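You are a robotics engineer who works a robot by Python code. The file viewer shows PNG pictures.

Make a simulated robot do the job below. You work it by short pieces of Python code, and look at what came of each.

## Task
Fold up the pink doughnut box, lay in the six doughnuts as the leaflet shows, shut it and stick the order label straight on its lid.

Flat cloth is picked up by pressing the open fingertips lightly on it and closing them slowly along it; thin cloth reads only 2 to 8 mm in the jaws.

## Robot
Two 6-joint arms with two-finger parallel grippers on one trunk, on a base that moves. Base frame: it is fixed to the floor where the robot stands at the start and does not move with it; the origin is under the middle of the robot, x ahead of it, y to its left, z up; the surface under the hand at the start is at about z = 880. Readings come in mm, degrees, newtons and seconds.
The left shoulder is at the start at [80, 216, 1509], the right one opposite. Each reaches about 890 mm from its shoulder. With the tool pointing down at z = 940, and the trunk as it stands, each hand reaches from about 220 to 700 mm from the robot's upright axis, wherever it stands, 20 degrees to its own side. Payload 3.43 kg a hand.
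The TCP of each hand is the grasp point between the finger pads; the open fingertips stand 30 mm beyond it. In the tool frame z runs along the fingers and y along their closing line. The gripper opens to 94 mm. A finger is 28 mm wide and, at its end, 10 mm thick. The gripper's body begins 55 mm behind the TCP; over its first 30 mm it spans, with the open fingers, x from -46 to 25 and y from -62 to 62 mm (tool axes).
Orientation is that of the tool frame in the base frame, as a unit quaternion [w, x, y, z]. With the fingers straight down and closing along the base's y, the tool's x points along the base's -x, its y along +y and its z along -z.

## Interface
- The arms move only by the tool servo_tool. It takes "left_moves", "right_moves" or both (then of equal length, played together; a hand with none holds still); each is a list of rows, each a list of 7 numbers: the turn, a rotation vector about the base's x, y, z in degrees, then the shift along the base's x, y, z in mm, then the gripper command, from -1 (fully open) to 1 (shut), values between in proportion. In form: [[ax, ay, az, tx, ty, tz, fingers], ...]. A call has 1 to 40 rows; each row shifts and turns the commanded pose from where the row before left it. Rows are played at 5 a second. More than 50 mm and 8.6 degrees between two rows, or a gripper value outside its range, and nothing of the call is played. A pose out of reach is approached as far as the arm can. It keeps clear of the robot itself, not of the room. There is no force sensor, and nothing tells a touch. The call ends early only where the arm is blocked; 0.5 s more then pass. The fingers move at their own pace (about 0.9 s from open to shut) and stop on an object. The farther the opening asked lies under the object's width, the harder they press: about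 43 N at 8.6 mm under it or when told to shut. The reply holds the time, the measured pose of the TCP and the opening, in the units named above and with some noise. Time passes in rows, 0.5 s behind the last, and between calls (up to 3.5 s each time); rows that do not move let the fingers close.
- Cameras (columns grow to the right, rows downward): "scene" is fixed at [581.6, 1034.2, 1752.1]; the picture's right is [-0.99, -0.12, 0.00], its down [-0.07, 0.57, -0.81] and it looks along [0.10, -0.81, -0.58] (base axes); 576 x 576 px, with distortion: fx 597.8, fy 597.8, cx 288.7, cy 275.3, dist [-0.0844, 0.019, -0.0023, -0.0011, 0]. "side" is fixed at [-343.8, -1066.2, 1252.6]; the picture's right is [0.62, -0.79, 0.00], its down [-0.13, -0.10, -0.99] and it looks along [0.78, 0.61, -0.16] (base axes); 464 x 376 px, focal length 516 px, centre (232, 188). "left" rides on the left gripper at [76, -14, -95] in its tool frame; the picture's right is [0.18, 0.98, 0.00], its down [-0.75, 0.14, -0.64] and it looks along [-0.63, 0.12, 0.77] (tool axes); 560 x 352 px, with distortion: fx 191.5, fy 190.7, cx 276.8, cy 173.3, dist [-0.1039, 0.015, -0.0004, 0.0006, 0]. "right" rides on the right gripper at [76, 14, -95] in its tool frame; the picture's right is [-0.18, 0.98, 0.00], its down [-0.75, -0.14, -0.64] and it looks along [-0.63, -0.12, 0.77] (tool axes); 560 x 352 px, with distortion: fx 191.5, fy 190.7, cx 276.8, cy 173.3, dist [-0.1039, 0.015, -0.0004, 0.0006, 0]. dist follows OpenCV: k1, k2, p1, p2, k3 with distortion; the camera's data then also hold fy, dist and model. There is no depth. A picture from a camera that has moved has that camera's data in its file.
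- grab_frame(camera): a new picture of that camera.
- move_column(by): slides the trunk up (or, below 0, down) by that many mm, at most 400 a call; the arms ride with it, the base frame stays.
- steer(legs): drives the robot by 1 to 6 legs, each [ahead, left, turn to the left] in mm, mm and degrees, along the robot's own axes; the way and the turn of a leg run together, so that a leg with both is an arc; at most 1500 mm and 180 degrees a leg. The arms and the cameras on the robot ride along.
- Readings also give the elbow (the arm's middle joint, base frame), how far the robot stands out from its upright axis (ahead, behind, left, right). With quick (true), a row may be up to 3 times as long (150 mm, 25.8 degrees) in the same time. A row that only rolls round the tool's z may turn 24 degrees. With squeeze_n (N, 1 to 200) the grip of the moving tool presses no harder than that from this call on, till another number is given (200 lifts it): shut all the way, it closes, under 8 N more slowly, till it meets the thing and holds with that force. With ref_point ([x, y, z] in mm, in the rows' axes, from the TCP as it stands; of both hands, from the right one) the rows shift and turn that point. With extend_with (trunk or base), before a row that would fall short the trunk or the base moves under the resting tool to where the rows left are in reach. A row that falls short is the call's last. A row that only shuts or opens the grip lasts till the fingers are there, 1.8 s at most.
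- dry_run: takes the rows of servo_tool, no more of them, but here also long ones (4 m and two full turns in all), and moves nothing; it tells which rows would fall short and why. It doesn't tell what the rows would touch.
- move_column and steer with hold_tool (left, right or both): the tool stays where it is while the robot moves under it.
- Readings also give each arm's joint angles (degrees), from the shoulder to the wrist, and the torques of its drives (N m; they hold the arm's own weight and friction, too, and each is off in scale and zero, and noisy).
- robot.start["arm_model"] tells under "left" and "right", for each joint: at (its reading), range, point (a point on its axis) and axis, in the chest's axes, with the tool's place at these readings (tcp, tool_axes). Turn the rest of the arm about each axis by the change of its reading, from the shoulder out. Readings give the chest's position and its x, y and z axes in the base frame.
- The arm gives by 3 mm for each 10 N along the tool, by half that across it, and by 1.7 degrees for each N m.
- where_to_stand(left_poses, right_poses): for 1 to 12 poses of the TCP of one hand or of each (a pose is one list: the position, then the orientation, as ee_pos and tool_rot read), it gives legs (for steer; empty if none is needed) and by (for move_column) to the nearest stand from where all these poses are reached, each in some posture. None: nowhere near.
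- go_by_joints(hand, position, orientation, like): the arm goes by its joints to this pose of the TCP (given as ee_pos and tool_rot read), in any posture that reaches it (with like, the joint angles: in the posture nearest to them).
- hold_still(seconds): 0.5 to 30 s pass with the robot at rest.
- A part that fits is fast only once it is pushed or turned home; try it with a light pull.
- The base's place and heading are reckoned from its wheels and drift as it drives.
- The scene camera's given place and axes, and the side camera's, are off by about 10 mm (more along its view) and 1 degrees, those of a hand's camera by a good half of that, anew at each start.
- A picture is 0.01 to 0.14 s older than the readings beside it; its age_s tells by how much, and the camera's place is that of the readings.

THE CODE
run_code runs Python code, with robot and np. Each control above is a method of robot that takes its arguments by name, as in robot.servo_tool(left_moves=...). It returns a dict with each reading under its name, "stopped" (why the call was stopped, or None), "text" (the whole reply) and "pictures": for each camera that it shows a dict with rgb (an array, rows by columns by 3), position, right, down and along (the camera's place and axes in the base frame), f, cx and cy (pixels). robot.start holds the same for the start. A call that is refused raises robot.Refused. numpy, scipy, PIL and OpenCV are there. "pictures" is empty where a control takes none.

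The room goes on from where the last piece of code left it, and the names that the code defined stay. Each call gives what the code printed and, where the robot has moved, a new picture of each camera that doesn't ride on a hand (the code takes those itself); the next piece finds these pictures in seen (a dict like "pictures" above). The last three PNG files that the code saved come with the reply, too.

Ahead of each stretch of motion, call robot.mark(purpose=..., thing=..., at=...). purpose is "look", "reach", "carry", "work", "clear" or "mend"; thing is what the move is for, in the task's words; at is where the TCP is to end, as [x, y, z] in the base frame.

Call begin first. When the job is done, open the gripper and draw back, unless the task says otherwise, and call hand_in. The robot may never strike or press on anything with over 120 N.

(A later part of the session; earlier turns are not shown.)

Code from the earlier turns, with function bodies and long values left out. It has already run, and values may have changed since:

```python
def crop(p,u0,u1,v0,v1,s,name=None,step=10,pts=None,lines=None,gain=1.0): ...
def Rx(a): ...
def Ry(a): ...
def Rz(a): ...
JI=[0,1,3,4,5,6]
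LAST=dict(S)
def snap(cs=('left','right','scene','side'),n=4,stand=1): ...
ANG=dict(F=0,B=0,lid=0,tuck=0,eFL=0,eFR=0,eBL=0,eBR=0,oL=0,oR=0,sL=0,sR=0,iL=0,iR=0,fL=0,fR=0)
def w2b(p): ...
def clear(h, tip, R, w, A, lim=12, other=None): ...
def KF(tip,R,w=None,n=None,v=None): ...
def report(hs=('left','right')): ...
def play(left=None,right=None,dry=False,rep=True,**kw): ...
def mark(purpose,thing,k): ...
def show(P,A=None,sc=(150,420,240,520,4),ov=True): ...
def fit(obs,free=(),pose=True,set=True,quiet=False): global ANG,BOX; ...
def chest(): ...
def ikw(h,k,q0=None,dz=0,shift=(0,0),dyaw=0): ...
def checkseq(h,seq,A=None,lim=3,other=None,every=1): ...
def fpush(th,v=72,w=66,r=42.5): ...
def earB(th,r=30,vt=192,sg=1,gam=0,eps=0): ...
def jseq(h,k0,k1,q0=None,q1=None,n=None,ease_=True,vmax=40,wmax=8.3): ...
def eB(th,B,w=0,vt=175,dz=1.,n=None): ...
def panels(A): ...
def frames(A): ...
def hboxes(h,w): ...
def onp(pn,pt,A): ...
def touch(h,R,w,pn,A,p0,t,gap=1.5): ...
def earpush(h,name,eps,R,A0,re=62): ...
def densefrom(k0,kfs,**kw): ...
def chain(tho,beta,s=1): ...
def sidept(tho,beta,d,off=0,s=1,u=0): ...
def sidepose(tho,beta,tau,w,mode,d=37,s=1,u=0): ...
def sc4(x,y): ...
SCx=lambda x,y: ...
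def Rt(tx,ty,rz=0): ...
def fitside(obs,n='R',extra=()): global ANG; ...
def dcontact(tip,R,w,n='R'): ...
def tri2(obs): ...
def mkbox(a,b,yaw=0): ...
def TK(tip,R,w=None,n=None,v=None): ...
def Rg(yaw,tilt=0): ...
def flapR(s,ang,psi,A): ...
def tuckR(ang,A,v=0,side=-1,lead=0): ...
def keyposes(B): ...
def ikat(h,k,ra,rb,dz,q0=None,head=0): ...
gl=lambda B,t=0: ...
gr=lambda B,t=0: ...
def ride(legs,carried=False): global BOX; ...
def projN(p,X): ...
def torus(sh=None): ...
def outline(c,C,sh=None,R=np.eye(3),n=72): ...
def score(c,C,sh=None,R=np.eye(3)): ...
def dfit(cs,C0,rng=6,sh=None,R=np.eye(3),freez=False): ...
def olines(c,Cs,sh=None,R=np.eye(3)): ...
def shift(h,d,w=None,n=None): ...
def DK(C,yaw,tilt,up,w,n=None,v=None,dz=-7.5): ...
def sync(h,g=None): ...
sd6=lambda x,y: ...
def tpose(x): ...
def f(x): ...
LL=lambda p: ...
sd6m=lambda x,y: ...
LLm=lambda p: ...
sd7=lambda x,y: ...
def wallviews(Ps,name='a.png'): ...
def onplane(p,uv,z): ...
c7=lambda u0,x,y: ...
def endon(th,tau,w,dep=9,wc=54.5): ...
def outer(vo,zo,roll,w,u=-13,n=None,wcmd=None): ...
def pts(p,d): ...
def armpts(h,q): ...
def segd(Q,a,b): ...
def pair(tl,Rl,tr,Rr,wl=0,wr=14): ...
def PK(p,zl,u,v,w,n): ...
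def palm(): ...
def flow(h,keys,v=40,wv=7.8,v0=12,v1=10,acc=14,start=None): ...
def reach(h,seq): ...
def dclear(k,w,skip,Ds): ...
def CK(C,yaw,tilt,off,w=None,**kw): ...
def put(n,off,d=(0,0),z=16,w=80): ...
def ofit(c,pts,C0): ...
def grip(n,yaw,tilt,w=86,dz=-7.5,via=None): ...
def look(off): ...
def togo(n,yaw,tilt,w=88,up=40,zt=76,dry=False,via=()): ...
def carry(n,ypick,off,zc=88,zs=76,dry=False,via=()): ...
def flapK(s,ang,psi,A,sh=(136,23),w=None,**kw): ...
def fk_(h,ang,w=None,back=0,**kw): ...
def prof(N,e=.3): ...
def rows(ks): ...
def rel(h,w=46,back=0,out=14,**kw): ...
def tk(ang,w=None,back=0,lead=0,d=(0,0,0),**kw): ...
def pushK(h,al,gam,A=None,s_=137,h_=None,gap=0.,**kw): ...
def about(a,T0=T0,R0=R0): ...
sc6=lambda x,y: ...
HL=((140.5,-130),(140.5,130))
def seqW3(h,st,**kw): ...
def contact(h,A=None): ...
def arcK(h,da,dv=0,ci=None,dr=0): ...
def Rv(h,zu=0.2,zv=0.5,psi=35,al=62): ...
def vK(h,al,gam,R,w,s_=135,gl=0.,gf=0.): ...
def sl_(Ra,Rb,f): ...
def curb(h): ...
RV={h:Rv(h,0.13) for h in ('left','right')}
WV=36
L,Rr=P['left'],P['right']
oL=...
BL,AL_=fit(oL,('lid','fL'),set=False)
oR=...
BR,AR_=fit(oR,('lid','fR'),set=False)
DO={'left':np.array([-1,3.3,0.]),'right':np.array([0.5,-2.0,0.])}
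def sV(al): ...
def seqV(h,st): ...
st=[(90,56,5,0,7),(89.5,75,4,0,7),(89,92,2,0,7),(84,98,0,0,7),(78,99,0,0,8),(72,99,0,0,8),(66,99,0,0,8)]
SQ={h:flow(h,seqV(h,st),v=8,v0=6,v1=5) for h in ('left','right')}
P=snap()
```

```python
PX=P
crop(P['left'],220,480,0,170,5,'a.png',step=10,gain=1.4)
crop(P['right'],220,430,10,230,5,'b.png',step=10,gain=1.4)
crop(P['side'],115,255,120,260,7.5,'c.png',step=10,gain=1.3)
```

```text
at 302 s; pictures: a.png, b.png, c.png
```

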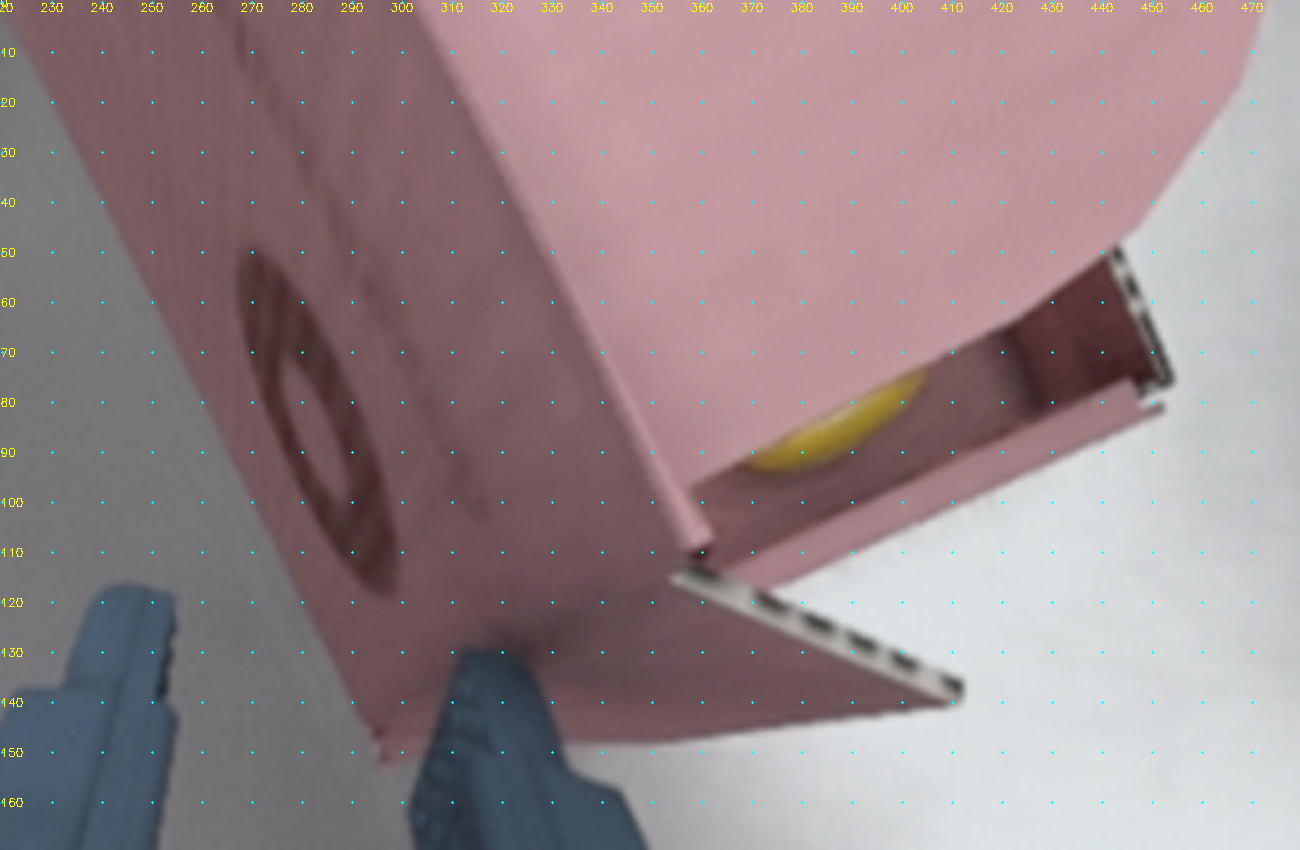

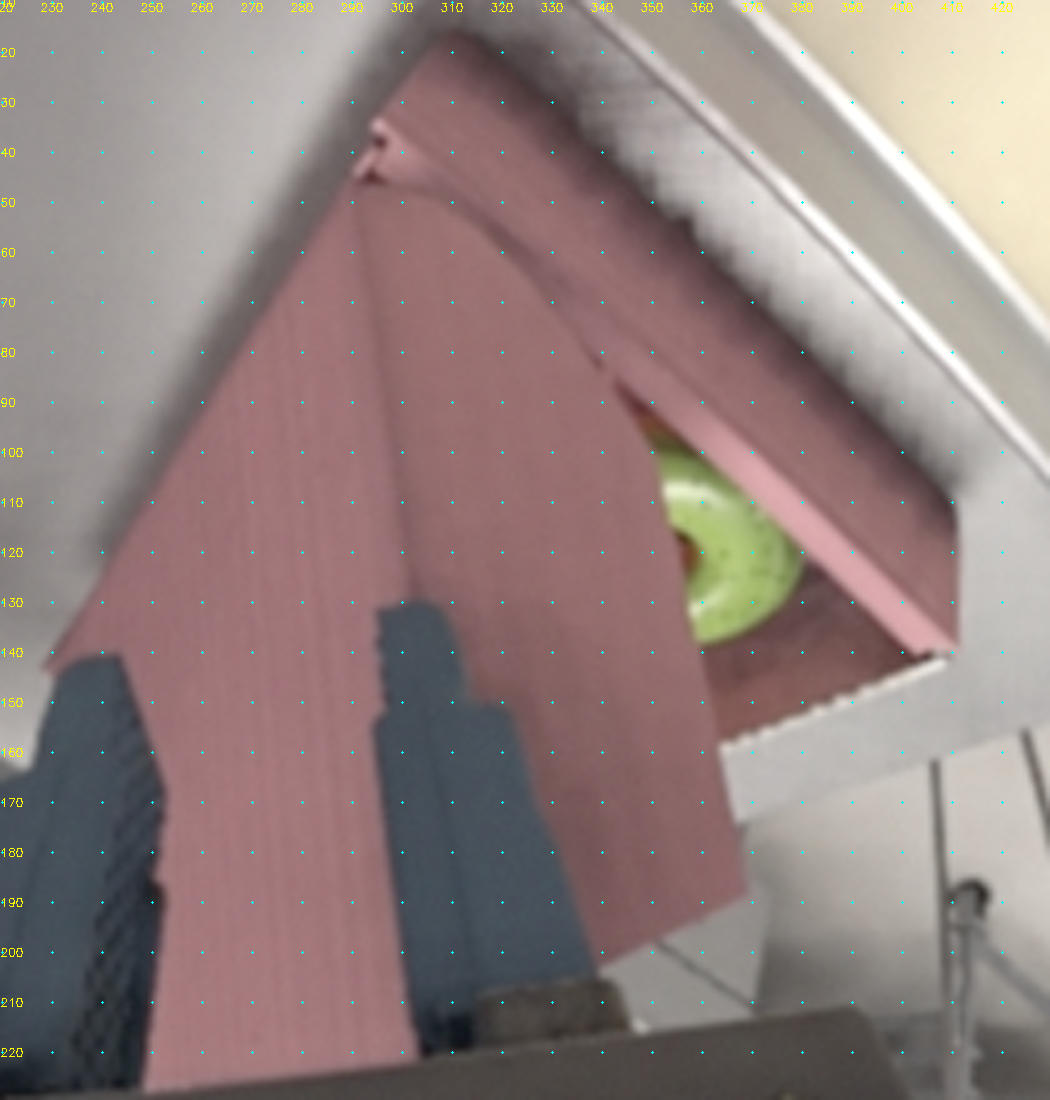

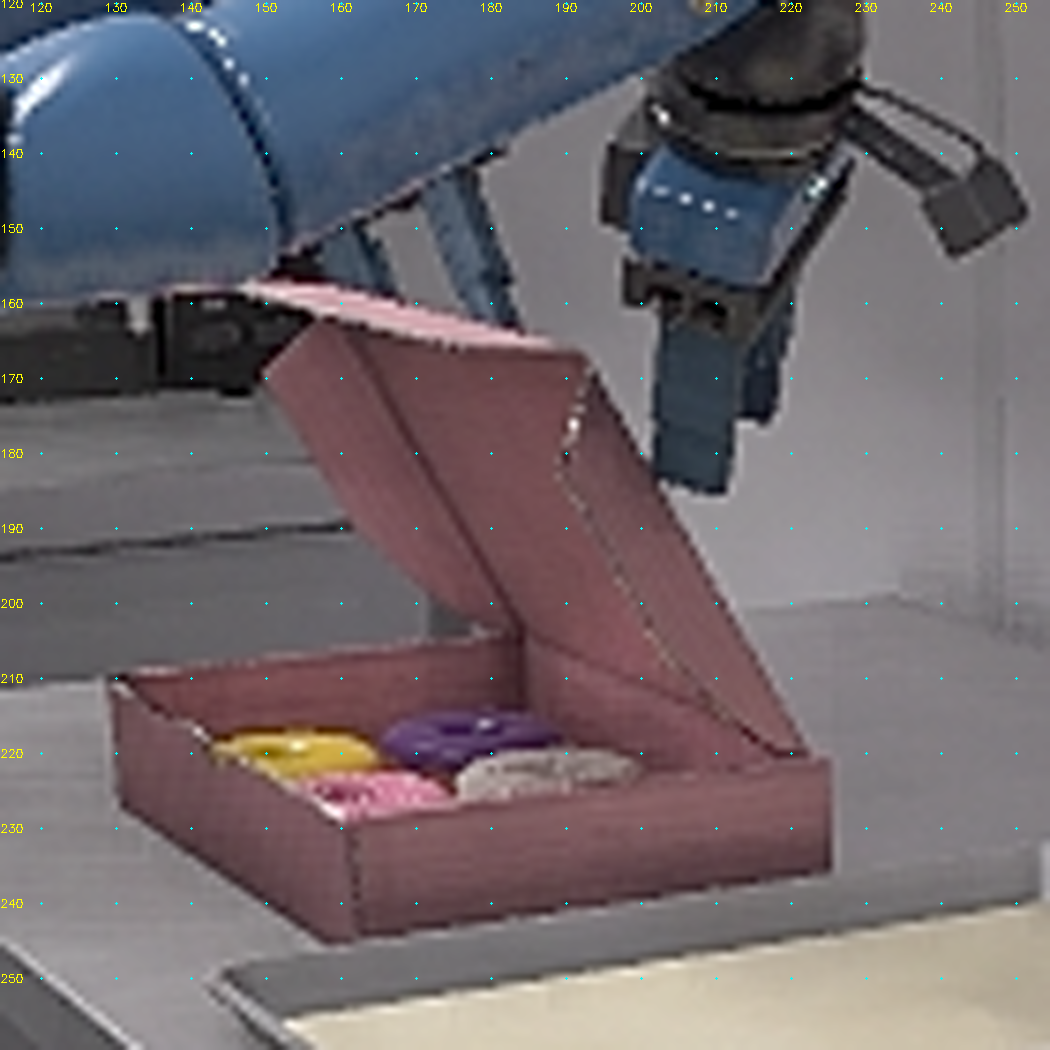

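```python
L,Rr=P['left'],P['right']
ANG.update(lid=39,fL=55,fR=55)
oL=[(L,'lid',(314,124),(360,109)),(L,'lid',((314,-122),(314,122)),(308,8)),(L,'lid',((314,-122),(314,122)),(347,85)),
(L,'fL',(293,168),(411,138)),(L,'sL',((-85,189),(85,189)),(375,112)),(L,'sL',((-85,189),(85,189)),(440,81.5)),
(L,'F',((-140,-130),(-140,130)),(443,52)),(L,'F',((-140,-130),(-140,130)),(452,73)),(L,'B',HL,(225,8)),(L,'B',HL,(290,135))]
BL,AL_=fit(oL,('lid','fL'),set=False)
oR=[(Rr,'lid',((143,-124),(314,-124)),(291,55)),(Rr,'lid',((143,-124),(314,-124)),(301,125)),(Rr,'B',HL,(285,54)),(Rr,'B',HL,(232,138)),
(Rr,'fR',((216,-168),(293,-168)),(354,112)),(Rr,'fR',(293,-168),(369,188)),(Rr,'fR',((293,-168),(308,-125)),(342,202)),
(Rr,'sR',((-85,-189),(85,-189)),(358,93)),(Rr,'sR',((-85,-189),(85,-189)),(402,134)),
(Rr,'F',((-140,-130),(-140,130)),(405,142)),(Rr,'F',((-140,-130),(-140,130)),(366,159))]
BR,AR_=fit(oR,('lid','fR'),set=False)
BB,AB=fit(oL+oR,('lid','fL','fR'),set=True)
show(P,ANG,sc=(190,370,160,370,5)); report()
```

```text
box table frame [ 185.3  -387.29] -0.89 {'lid': 35.8, 'fL': 52.2} sd [1.3 0.6 0.5 0.4 1. ]
  res [-1.1  0.8  1.1  0.5  0.1  0.  -0.9 -0.2  1.   0.7 -0.5 -3.1]
box table frame [ 185.31 -387.53] -0.51 {'lid': 33.6, 'fR': 54.2} sd [1.2 1.2 0.5 1.  5. ]
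  res [ 2.2  0.7 -0.2  0.4 -0.1 -0.5 -1.1 -2.6  0.   0.6  2.3  0.8]
box table frame [ 185.64 -387.25] -0.5 {'lid': 35.6, 'fL': 52.0, 'fR': 61.7} sd [0.8 0.5 0.3 0.4 1.  3.1]
  res [-1.1  1.   0.5  0.3  0.6  0.1 -0.9 -0.6  1.2  1.1 -1.  -2.8  2.2  3.3 -0.5  0.2 -0.9  0.2 -1.5 -1.7  0.2  0.8  2.1  0.7]
left tip(box) [ 55.52 119.04 168.94] meas-cmd [-0.36  0.73  3.21] rot [ 0.   -0.34  0.  ] w 36.4 q [  10.   19.   91.   32. -105.   45.]
right tip(box) [  56.19 -117.74  169.06] meas-cmd [0.1  0.19 3.43] rot [-0.29 -0.01  0.26] w 36.4 q [  -5.   17.   95.   29.  -99. -120.]
at 302 s; pictures: a.png, b.png, c.png
```

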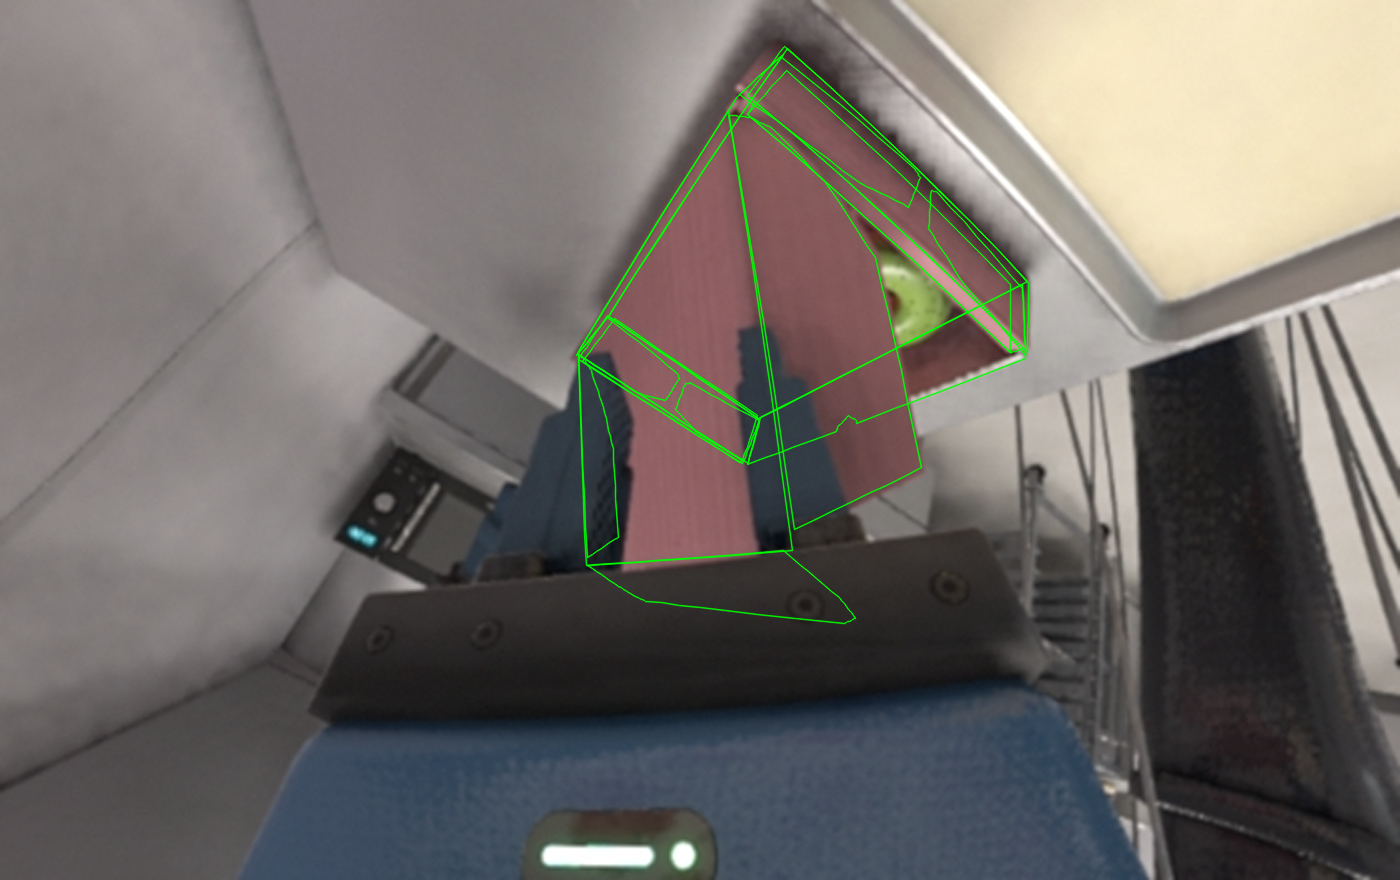

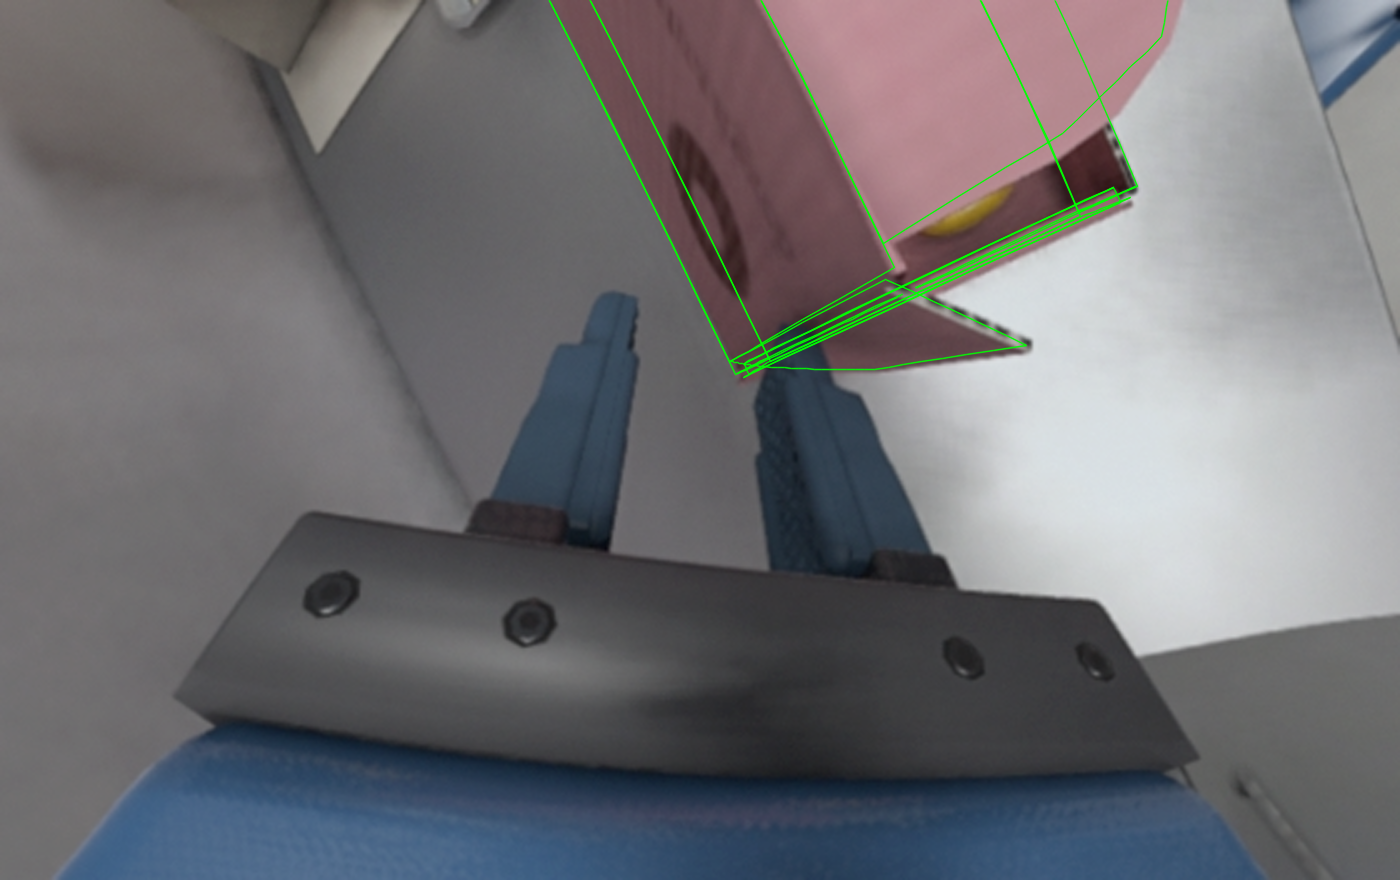

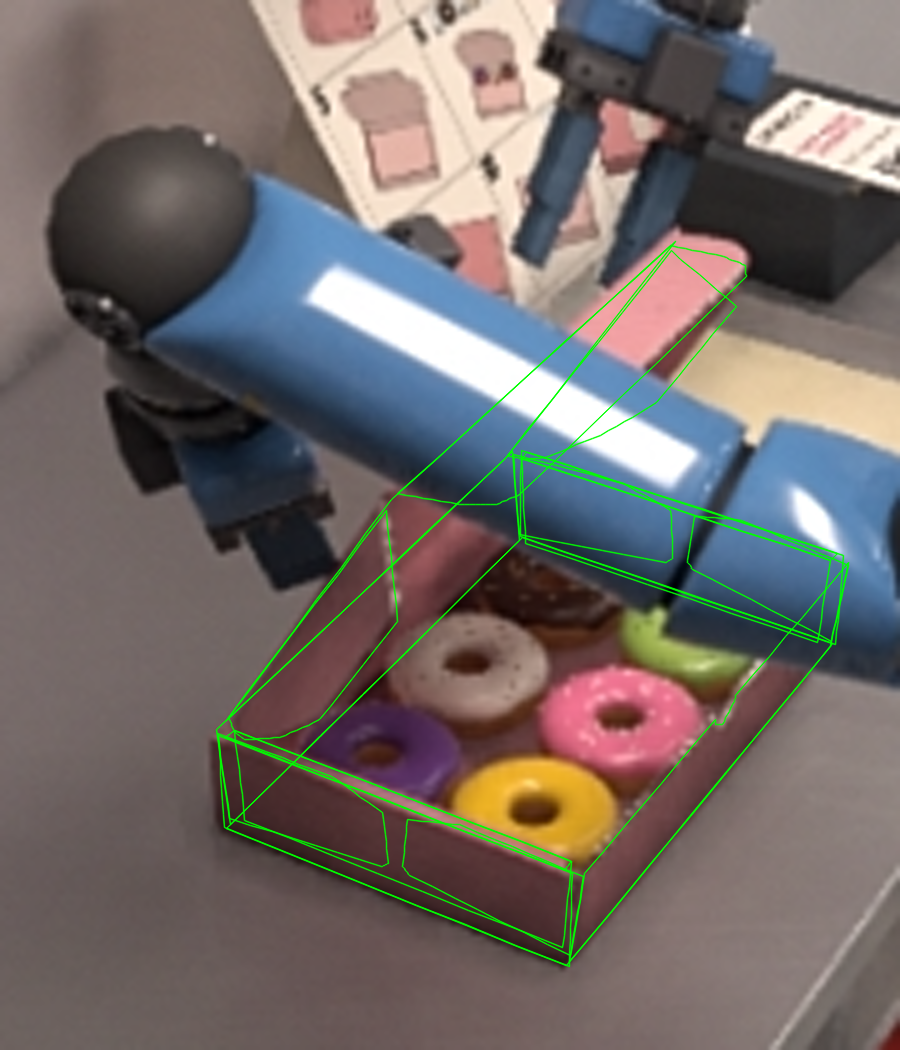

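```python
def Ru(h,tilt=0,psi=45,pitch=0):
    s=1 if h=='left' else -1
    z=np.array([0,0,-1.]); y=np.array([-np.cos(np.radians(psi)),s*np.sin(np.radians(psi)),0]); R=np.c_[np.cross(y,z),y,z]
    return Ry(-pitch)@Rx(-s*tilt)@R
print(Ru('left',6,45,5).round(2),Ru('right',6,45,5).round(2))
HW=124.5
def uK(h,al,R,w,sb,vf,gl=0.):
    "back fingertip on the lid at sb from the hinge; innermost point of the front fingertip at |v|=vf"
    s=1 if h=='left' else -1; A=dict(ANG); A['lid']=180-al-A['B']; F=frames(A)
    p0=onp('lid',(140.5,0),A); c=F['lid'][:3,0]; nl=-F['lid'][:3,2]; ev=np.array([0,s,0.])
    Cf=np.array([[x,w/2+y,-3] for x in (-11,11) for y in (3,7)])@R.T; Cb=np.array([[x,-w/2-y,-3] for x in (-11,11) for y in (3,7)])@R.T
    b=Cb[(Cb@nl).argmin()]; f=Cf[(Cf@ev).argmin()]
    tip=p0+np.linalg.solve(np.array([c,nl,ev]),[sb-b@c,3.6+gl-b@nl,vf+3-f@ev])
    pf=tip+f-p0
    return KF(tip+DO[h],R,w),tip,A,dict(back_v=round((tip+b)@ev),front=(round(pf@c),round(-pf@nl,1)))
DO={'left':np.array([0,0.7,0.]),'right':np.array([0,0,0.])}
for h in ('left','right'):
  for pitch in (0,5):
    q=LAST[h+'_joint angles']; n='fL' if h=='left' else 'fR'
    for al,gam,tilt,vf in ((66,52,0,158),(66,90,6,123),(50,92,6,123),(35,92,7,123),(25,92,8,123)):
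        R=Ru(h,tilt,45,pitch); k,tip,A,ct=uK(h,al,R,66,106,vf); A[n]=gam
        q,e=ikw(h,k,q)
        print(h,pitch,al,tip.round(1),ct,round(e,1),q[JI].round(),clear(h,tip,R,66,A,lim=8))
```

```text
[[-0.71 -0.7   0.09]
 [-0.7   0.7  -0.1 ]
 [ 0.01 -0.14 -0.99]] [[ 0.71 -0.7   0.09]
 [-0.7  -0.7   0.1 ]
 [-0.01 -0.14 -0.99]]
left 0 66 [ 34.6 143.3 148.5] {'back_v': 110, 'front': (127, np.float64(42.9))} 0.0 [  -2.   19.   93.    0. -112.   46.] [('lid', 'tip-', 2.0), ('fL', 'tip+', 6.9), ('fL', 'fing+', 5.8)]
left 0 66 [ 34.6 108.1 145. ] {'back_v': 75, 'front': (122, np.float64(45.1))} 0.0 [  -3.   19.   92.    6. -111.   49.] [('lid', 'tip-', 0.0), ('lid', 'fing-', 7.8), ('fL', 'tip+', 0.2), ('fL', 'fing+', 0.6)]
left 0 50 [  9.1 108.1 130.3] {'back_v': 75, 'front': (135, np.float64(38.8))} 0.0 [  -3.   15.   96.    6. -110.   49.] [('lid', 'fing+', 4.7), ('lid', 'tip-', 0.1), ('fL', 'tip+', 1.8), ('fL', 'fing+', 1.4)]
left 0 35 [-10.3 108.1 109.9] {'back_v': 75, 'front': (144, np.float64(30.7))} 0.0 [  -3.   11.   97.    7. -108.   49.] [('lid', 'fing+', 2.7), ('lid', 'tip-', 0.5), ('fL', 'tip+', 0.7), ('fL', 'fing+', 2.1)]
left 0 25 [-20.1 108.1  93.7] {'back_v': 76, 'front': (149, np.float64(24.3))} 0.0 [  -2.    9.   97.    8. -106.   48.] [('lid', 'tip+', 3.9), ('lid', 'fing+', 1.5), ('lid', 'tip-', 0.6), ('fL', 'tip+', 1.2), ('fL', 'fing+', 2.0)]
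left 5 66 [ 34.9 143.3 147. ] {'back_v': 110, 'front': (123, np.float64(44.5))} 0.0 [  -2.   16.   97.   -0. -108.   46.] [('lid', 'tip-', 1.9), ('lid', 'fing-', 6.6), ('fL', 'tip+', 7.1), ('fL', 'fing+', 4.6)]
left 5 66 [ 35.2 108.1 143.5] {'back_v': 75, 'front': (118, np.float64(46.3))} 0.0 [  -3.   16.   96.    6. -107.   49.] [('lid', 'tip-', 0.1), ('lid', 'fing-', 5.9), ('tuck', 'body', 6.4), ('fL', 'tip+', 0.2), ('fL', 'fing+', 0.7)]
left 5 50 [  9.7 108.1 128.7] {'back_v': 75, 'front': (131, np.float64(41.2))} 0.0 [  -3.   12.  100.    6. -106.   49.] [('lid', 'tip-', -0.1), ('fL', 'tip+', 0.8), ('fL', 'fing+', 1.7)]
left 5 35 [ -9.6 108.1 108.4] {'back_v': 75, 'front': (141, np.float64(33.9))} 0.0 [  -3.    8.  101.    7. -104.   48.] [('lid', 'fing+', 2.3), ('lid', 'tip-', 0.4), ('fL', 'tip+', 1.3), ('fL', 'fing+', 2.1)]
left 5 25 [-19.4 108.1  92.2] {'back_v': 76, 'front': (147, np.float64(28.0))} 0.0 [  -2.    6.  100.    8. -101.   48.] [('lid', 'tip+', 7.8), ('lid', 'fing+', 1.5), ('lid', 'tip-', 0.5), ('fL', 'tip+', 0.1), ('fL', 'fing+', 1.3)]
right 0 66 [  34.6 -143.3  148.5] {'back_v': 110, 'front': (127, np.float64(42.9))} 0.0 [ -16.   22.   90.    0. -111. -118.] [('lid', 'tip-', 2.0), ('fR', 'tip+', 6.9), ('fR', 'fing+', 5.8)]
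right 0 66 [  34.6 -108.1  145. ] {'back_v': 75, 'front': (122, np.float64(45.1))} 0.0 [ -17.   22.   88.    6. -108. -115.] [('lid', 'tip-', 0.0), ('lid', 'fing-', 7.8), ('fR', 'tip+', 0.2), ('fR', 'fing+', 0.6)]
right 0 50 [   9.1 -108.1  130.3] {'back_v': 75, 'front': (135, np.float64(38.8))} 0.0 [ -18.   17.   92.    6. -108. -114.] [('lid', 'fing+', 4.7), ('lid', 'tip-', 0.1), ('fR', 'tip+', 1.8), ('fR', 'fing+', 1.4)]
right 0 35 [ -10.3 -108.1  109.9] {'back_v': 75, 'front': (144, np.float64(30.7))} 0.0 [ -18.   14.   94.    7. -105. -114.] [('lid', 'fing+', 2.7), ('lid', 'tip-', 0.5), ('fR', 'tip+', 0.7), ('fR', 'fing+', 2.1)]
right 0 25 [ -20.1 -108.1   93.7] {'back_v': 76, 'front': (149, np.float64(24.3))} 0.0 [ -18.   12.   94.    8. -102. -114.] [('lid', 'tip+', 3.9), ('lid', 'fing+', 1.5), ('lid', 'tip-', 0.6), ('fR', 'tip+', 1.2), ('fR', 'fing+', 2.0)]
right 5 66 [  34.9 -143.3  147. ] {'back_v': 110, 'front': (123, np.float64(44.5))} 0.0 [ -17.   18.   94.   -2. -108. -118.] [('lid', 'tip-', 1.9), ('lid', 'fing-', 6.6), ('fR', 'tip+', 7.1), ('fR', 'fing+', 4.6)]
right 5 66 [  35.2 -108.1  143.5] {'back_v': 75, 'front': (118, np.float64(46.3))} 0.0 [ -18.   19.   92.    4. -105. -115.] [('lid', 'tip-', 0.1), ('lid', 'fing-', 5.9), ('tuck', 'body', 6.4), ('tuck', 'plug', 4.3), ('fR', 'tip+', 0.2), ('fR', 'fing+', 0.7)]
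right 5 50 [   9.7 -108.1  128.7] {'back_v': 75, 'front': (131, np.float64(41.2))} 0.0 [ -19.   15.   96.    4. -104. -114.] [('lid', 'tip-', -0.1), ('fR', 'tip+', 0.8), ('fR', 'fing+', 1.7)]
right 5 35 [  -9.6 -108.1  108.4] {'back_v': 75, 'front': (141, np.float64(33.9))} 0.0 [ -19.   11.   97.    5. -101. -114.] [('lid', 'fing+', 2.3), ('lid', 'tip-', 0.4), ('fR', 'tip+', 1.3), ('fR', 'fing+', 2.1)]
right 5 25 [ -19.4 -108.1   92.2] {'back_v': 76, 'front': (147, np.float64(28.0))} 0.0 [ -19.    9.   97.    6.  -98. -114.] [('lid', 'tip+', 7.8), ('lid', 'fing+', 1.5), ('lid', 'tip-', 0.5), ('fR', 'tip+', 0.1), ('fR', 'fing+', 1.3)]
at 302 s; pictures: none, as the robot has not moved
```

```python
WU=66; PIT=2
SQ={}
for h in ('left','right'):
    s=1 if h=='left' else -1
    R=Ru(h,0,45,PIT); k,tip,A,ct=uK(h,66,R,WU,105,159); print(tip.round(1),ct)
    t0,R0=curb(h)
    k1=KF([53,s*132,165],sl_(R0,R,.45),54); k1['r']=12
    SQ[h]=flow(h,[k1,k],v=8,wv=4.5,v0=6,v1=5)
    reach(h,SQ[h])
    for al in (59.5,66):
        print(' case',al); checkseq(h,SQ[h],dict(ANG,lid=95-al,fL=52,fR=54),lim=2.5)
r=play(SQ['left'],SQ['right'],dry=True)
```

```text
[ 35.1 144.3 147. ] {'back_v': 111, 'front': (124, np.float64(43.6))}
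7 rows; ik err 0.0 q min [  -2.   18.   92.   -0. -111.   46.] max [   8.   20.   94.   28. -106.   46.] max step [2. 0. 1. 5. 1. 0.]
 case 59.5
 case 66
0 [('fL', 'tip+', -2.5)]
1 [('fL', 'tip+', -1.1)]
3 [('fL', 'tip+', 2.3)]
4 [('fL', 'tip+', 1.6)]
6 [('lid', 'tip-', 2.2)]
[  35.1 -144.3  147. ] {'back_v': 111, 'front': (124, np.float64(43.6))}
7 rows; ik err 0.0 q min [ -16.   17.   91.   -1. -110. -119.] max [  -6.   20.   94.   25. -100. -118.] max step [2. 1. 1. 4. 2. 1.]
 case 59.5
 case 66
0 [('fR', 'tip+', -2.3)]
1 [('fR', 'tip+', -0.6)]
6 [('lid', 'tip-', 1.8)]
7 rows; every row is in reach
at 302 s; pictures: scene, side
```

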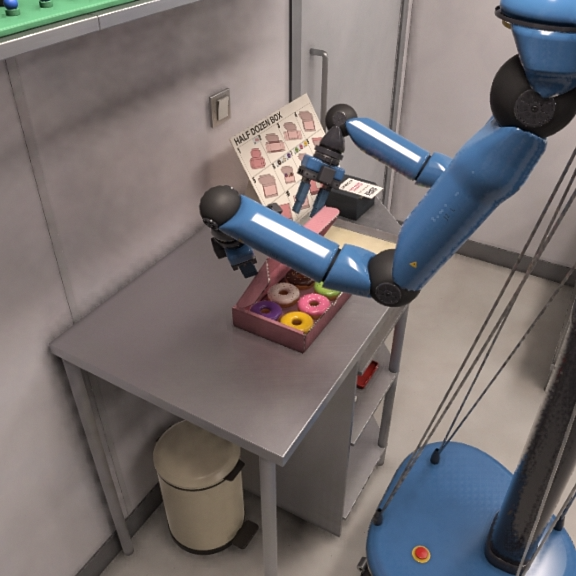

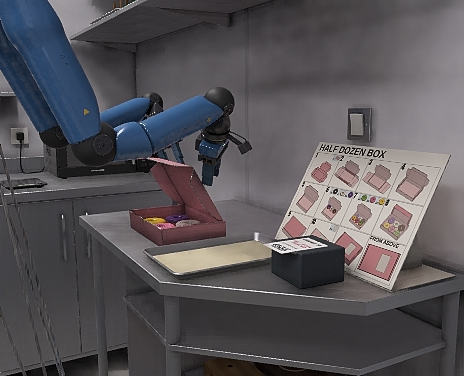

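```python
mark('mend','side flaps of the lid',SQ['right'][-1][0])
r=play(SQ['left'],SQ['right'])
ANG.update(lid=95-66,fL=52,fR=54)
P=snap(); show(P,ANG,sc=(190,370,160,370,5))
```

```text
t 303.7 chest z 1505.7
left tip(box) [ 34.98 145.98 147.8 ] meas-cmd [-0.35  1.1   0.83] rot [-0.28 -0.36  0.08] w 66.0 q [  -1.   18.   95.    0. -111.   46.]
right tip(box) [  35.03 -144.24  148.3 ] meas-cmd [-0.05  0.05  1.33] rot [ 0.07  0.11 -0.38] w 65.6 q [ -16.   20.   92.   -1. -110. -118.]
at 304 s; pictures: scene, side, a.png, b.png, c.png
```

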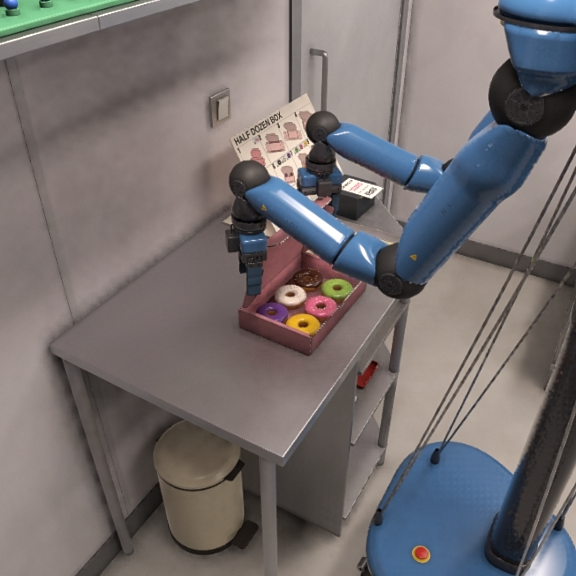

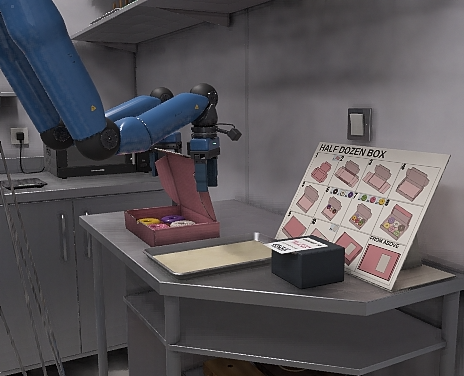

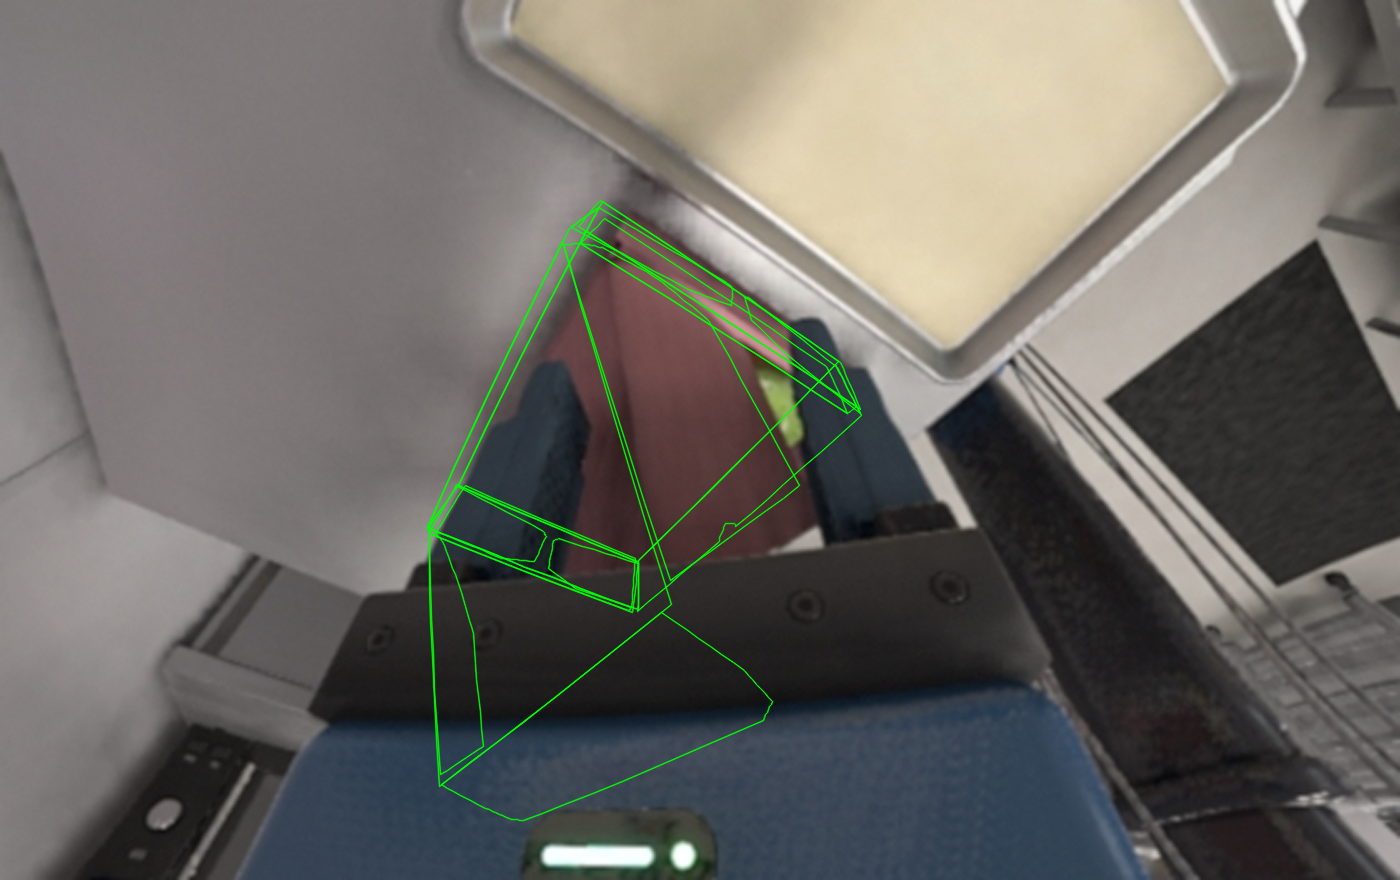

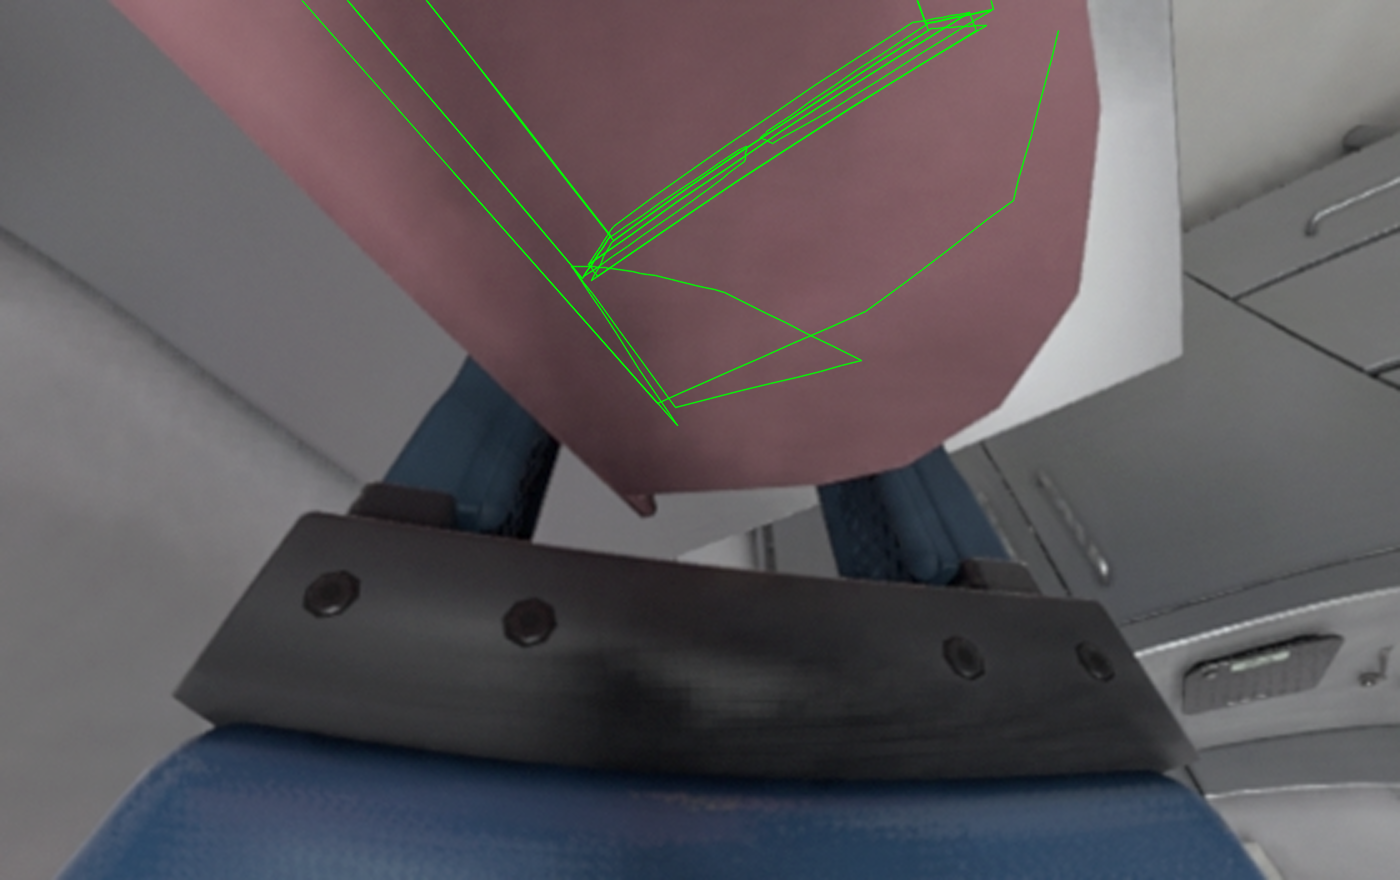

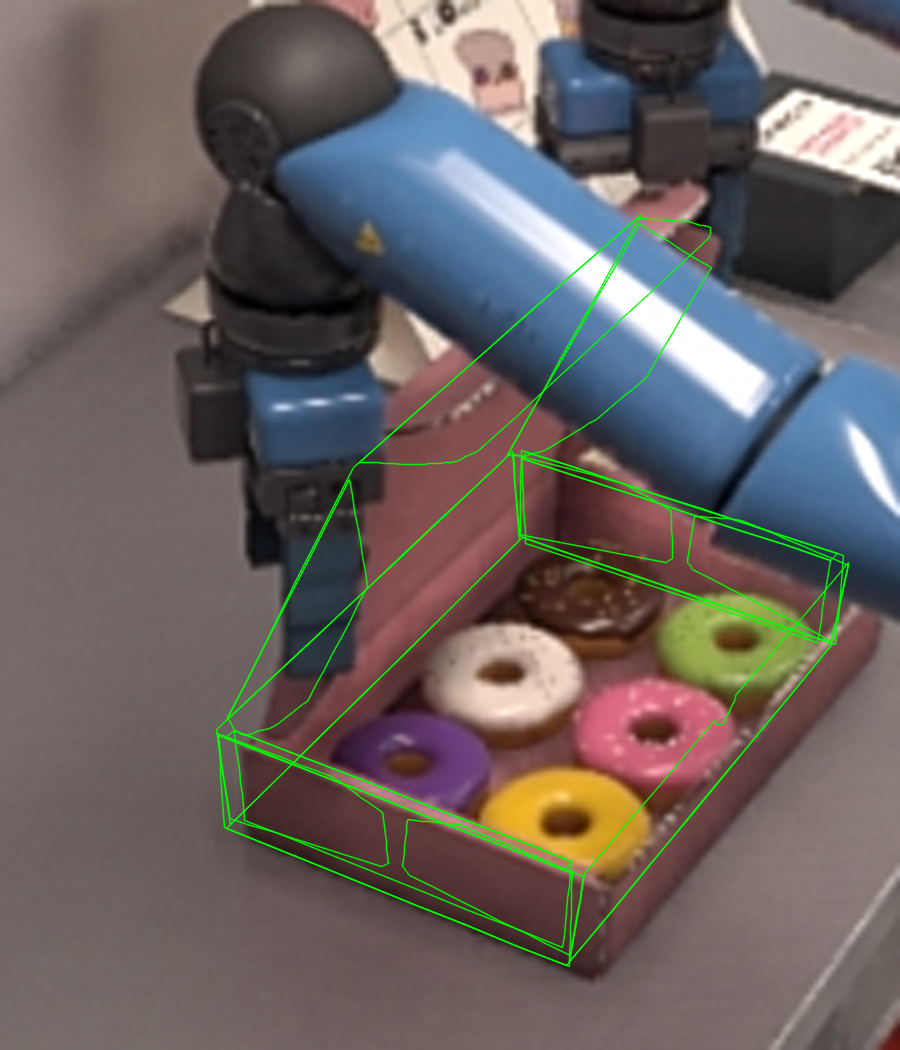

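```python
PY=P
crop(P['right'],200,370,70,240,6.5,'a.png',step=10,gain=1.5)
crop(P['side'],115,255,120,260,7.5,'b.png',step=10,gain=1.3)
crop(P['scene'],225,375,220,365,7,'c.png',step=10,gain=1.3)
```

```text
at 304 s; pictures: a.png, b.png, c.png
```

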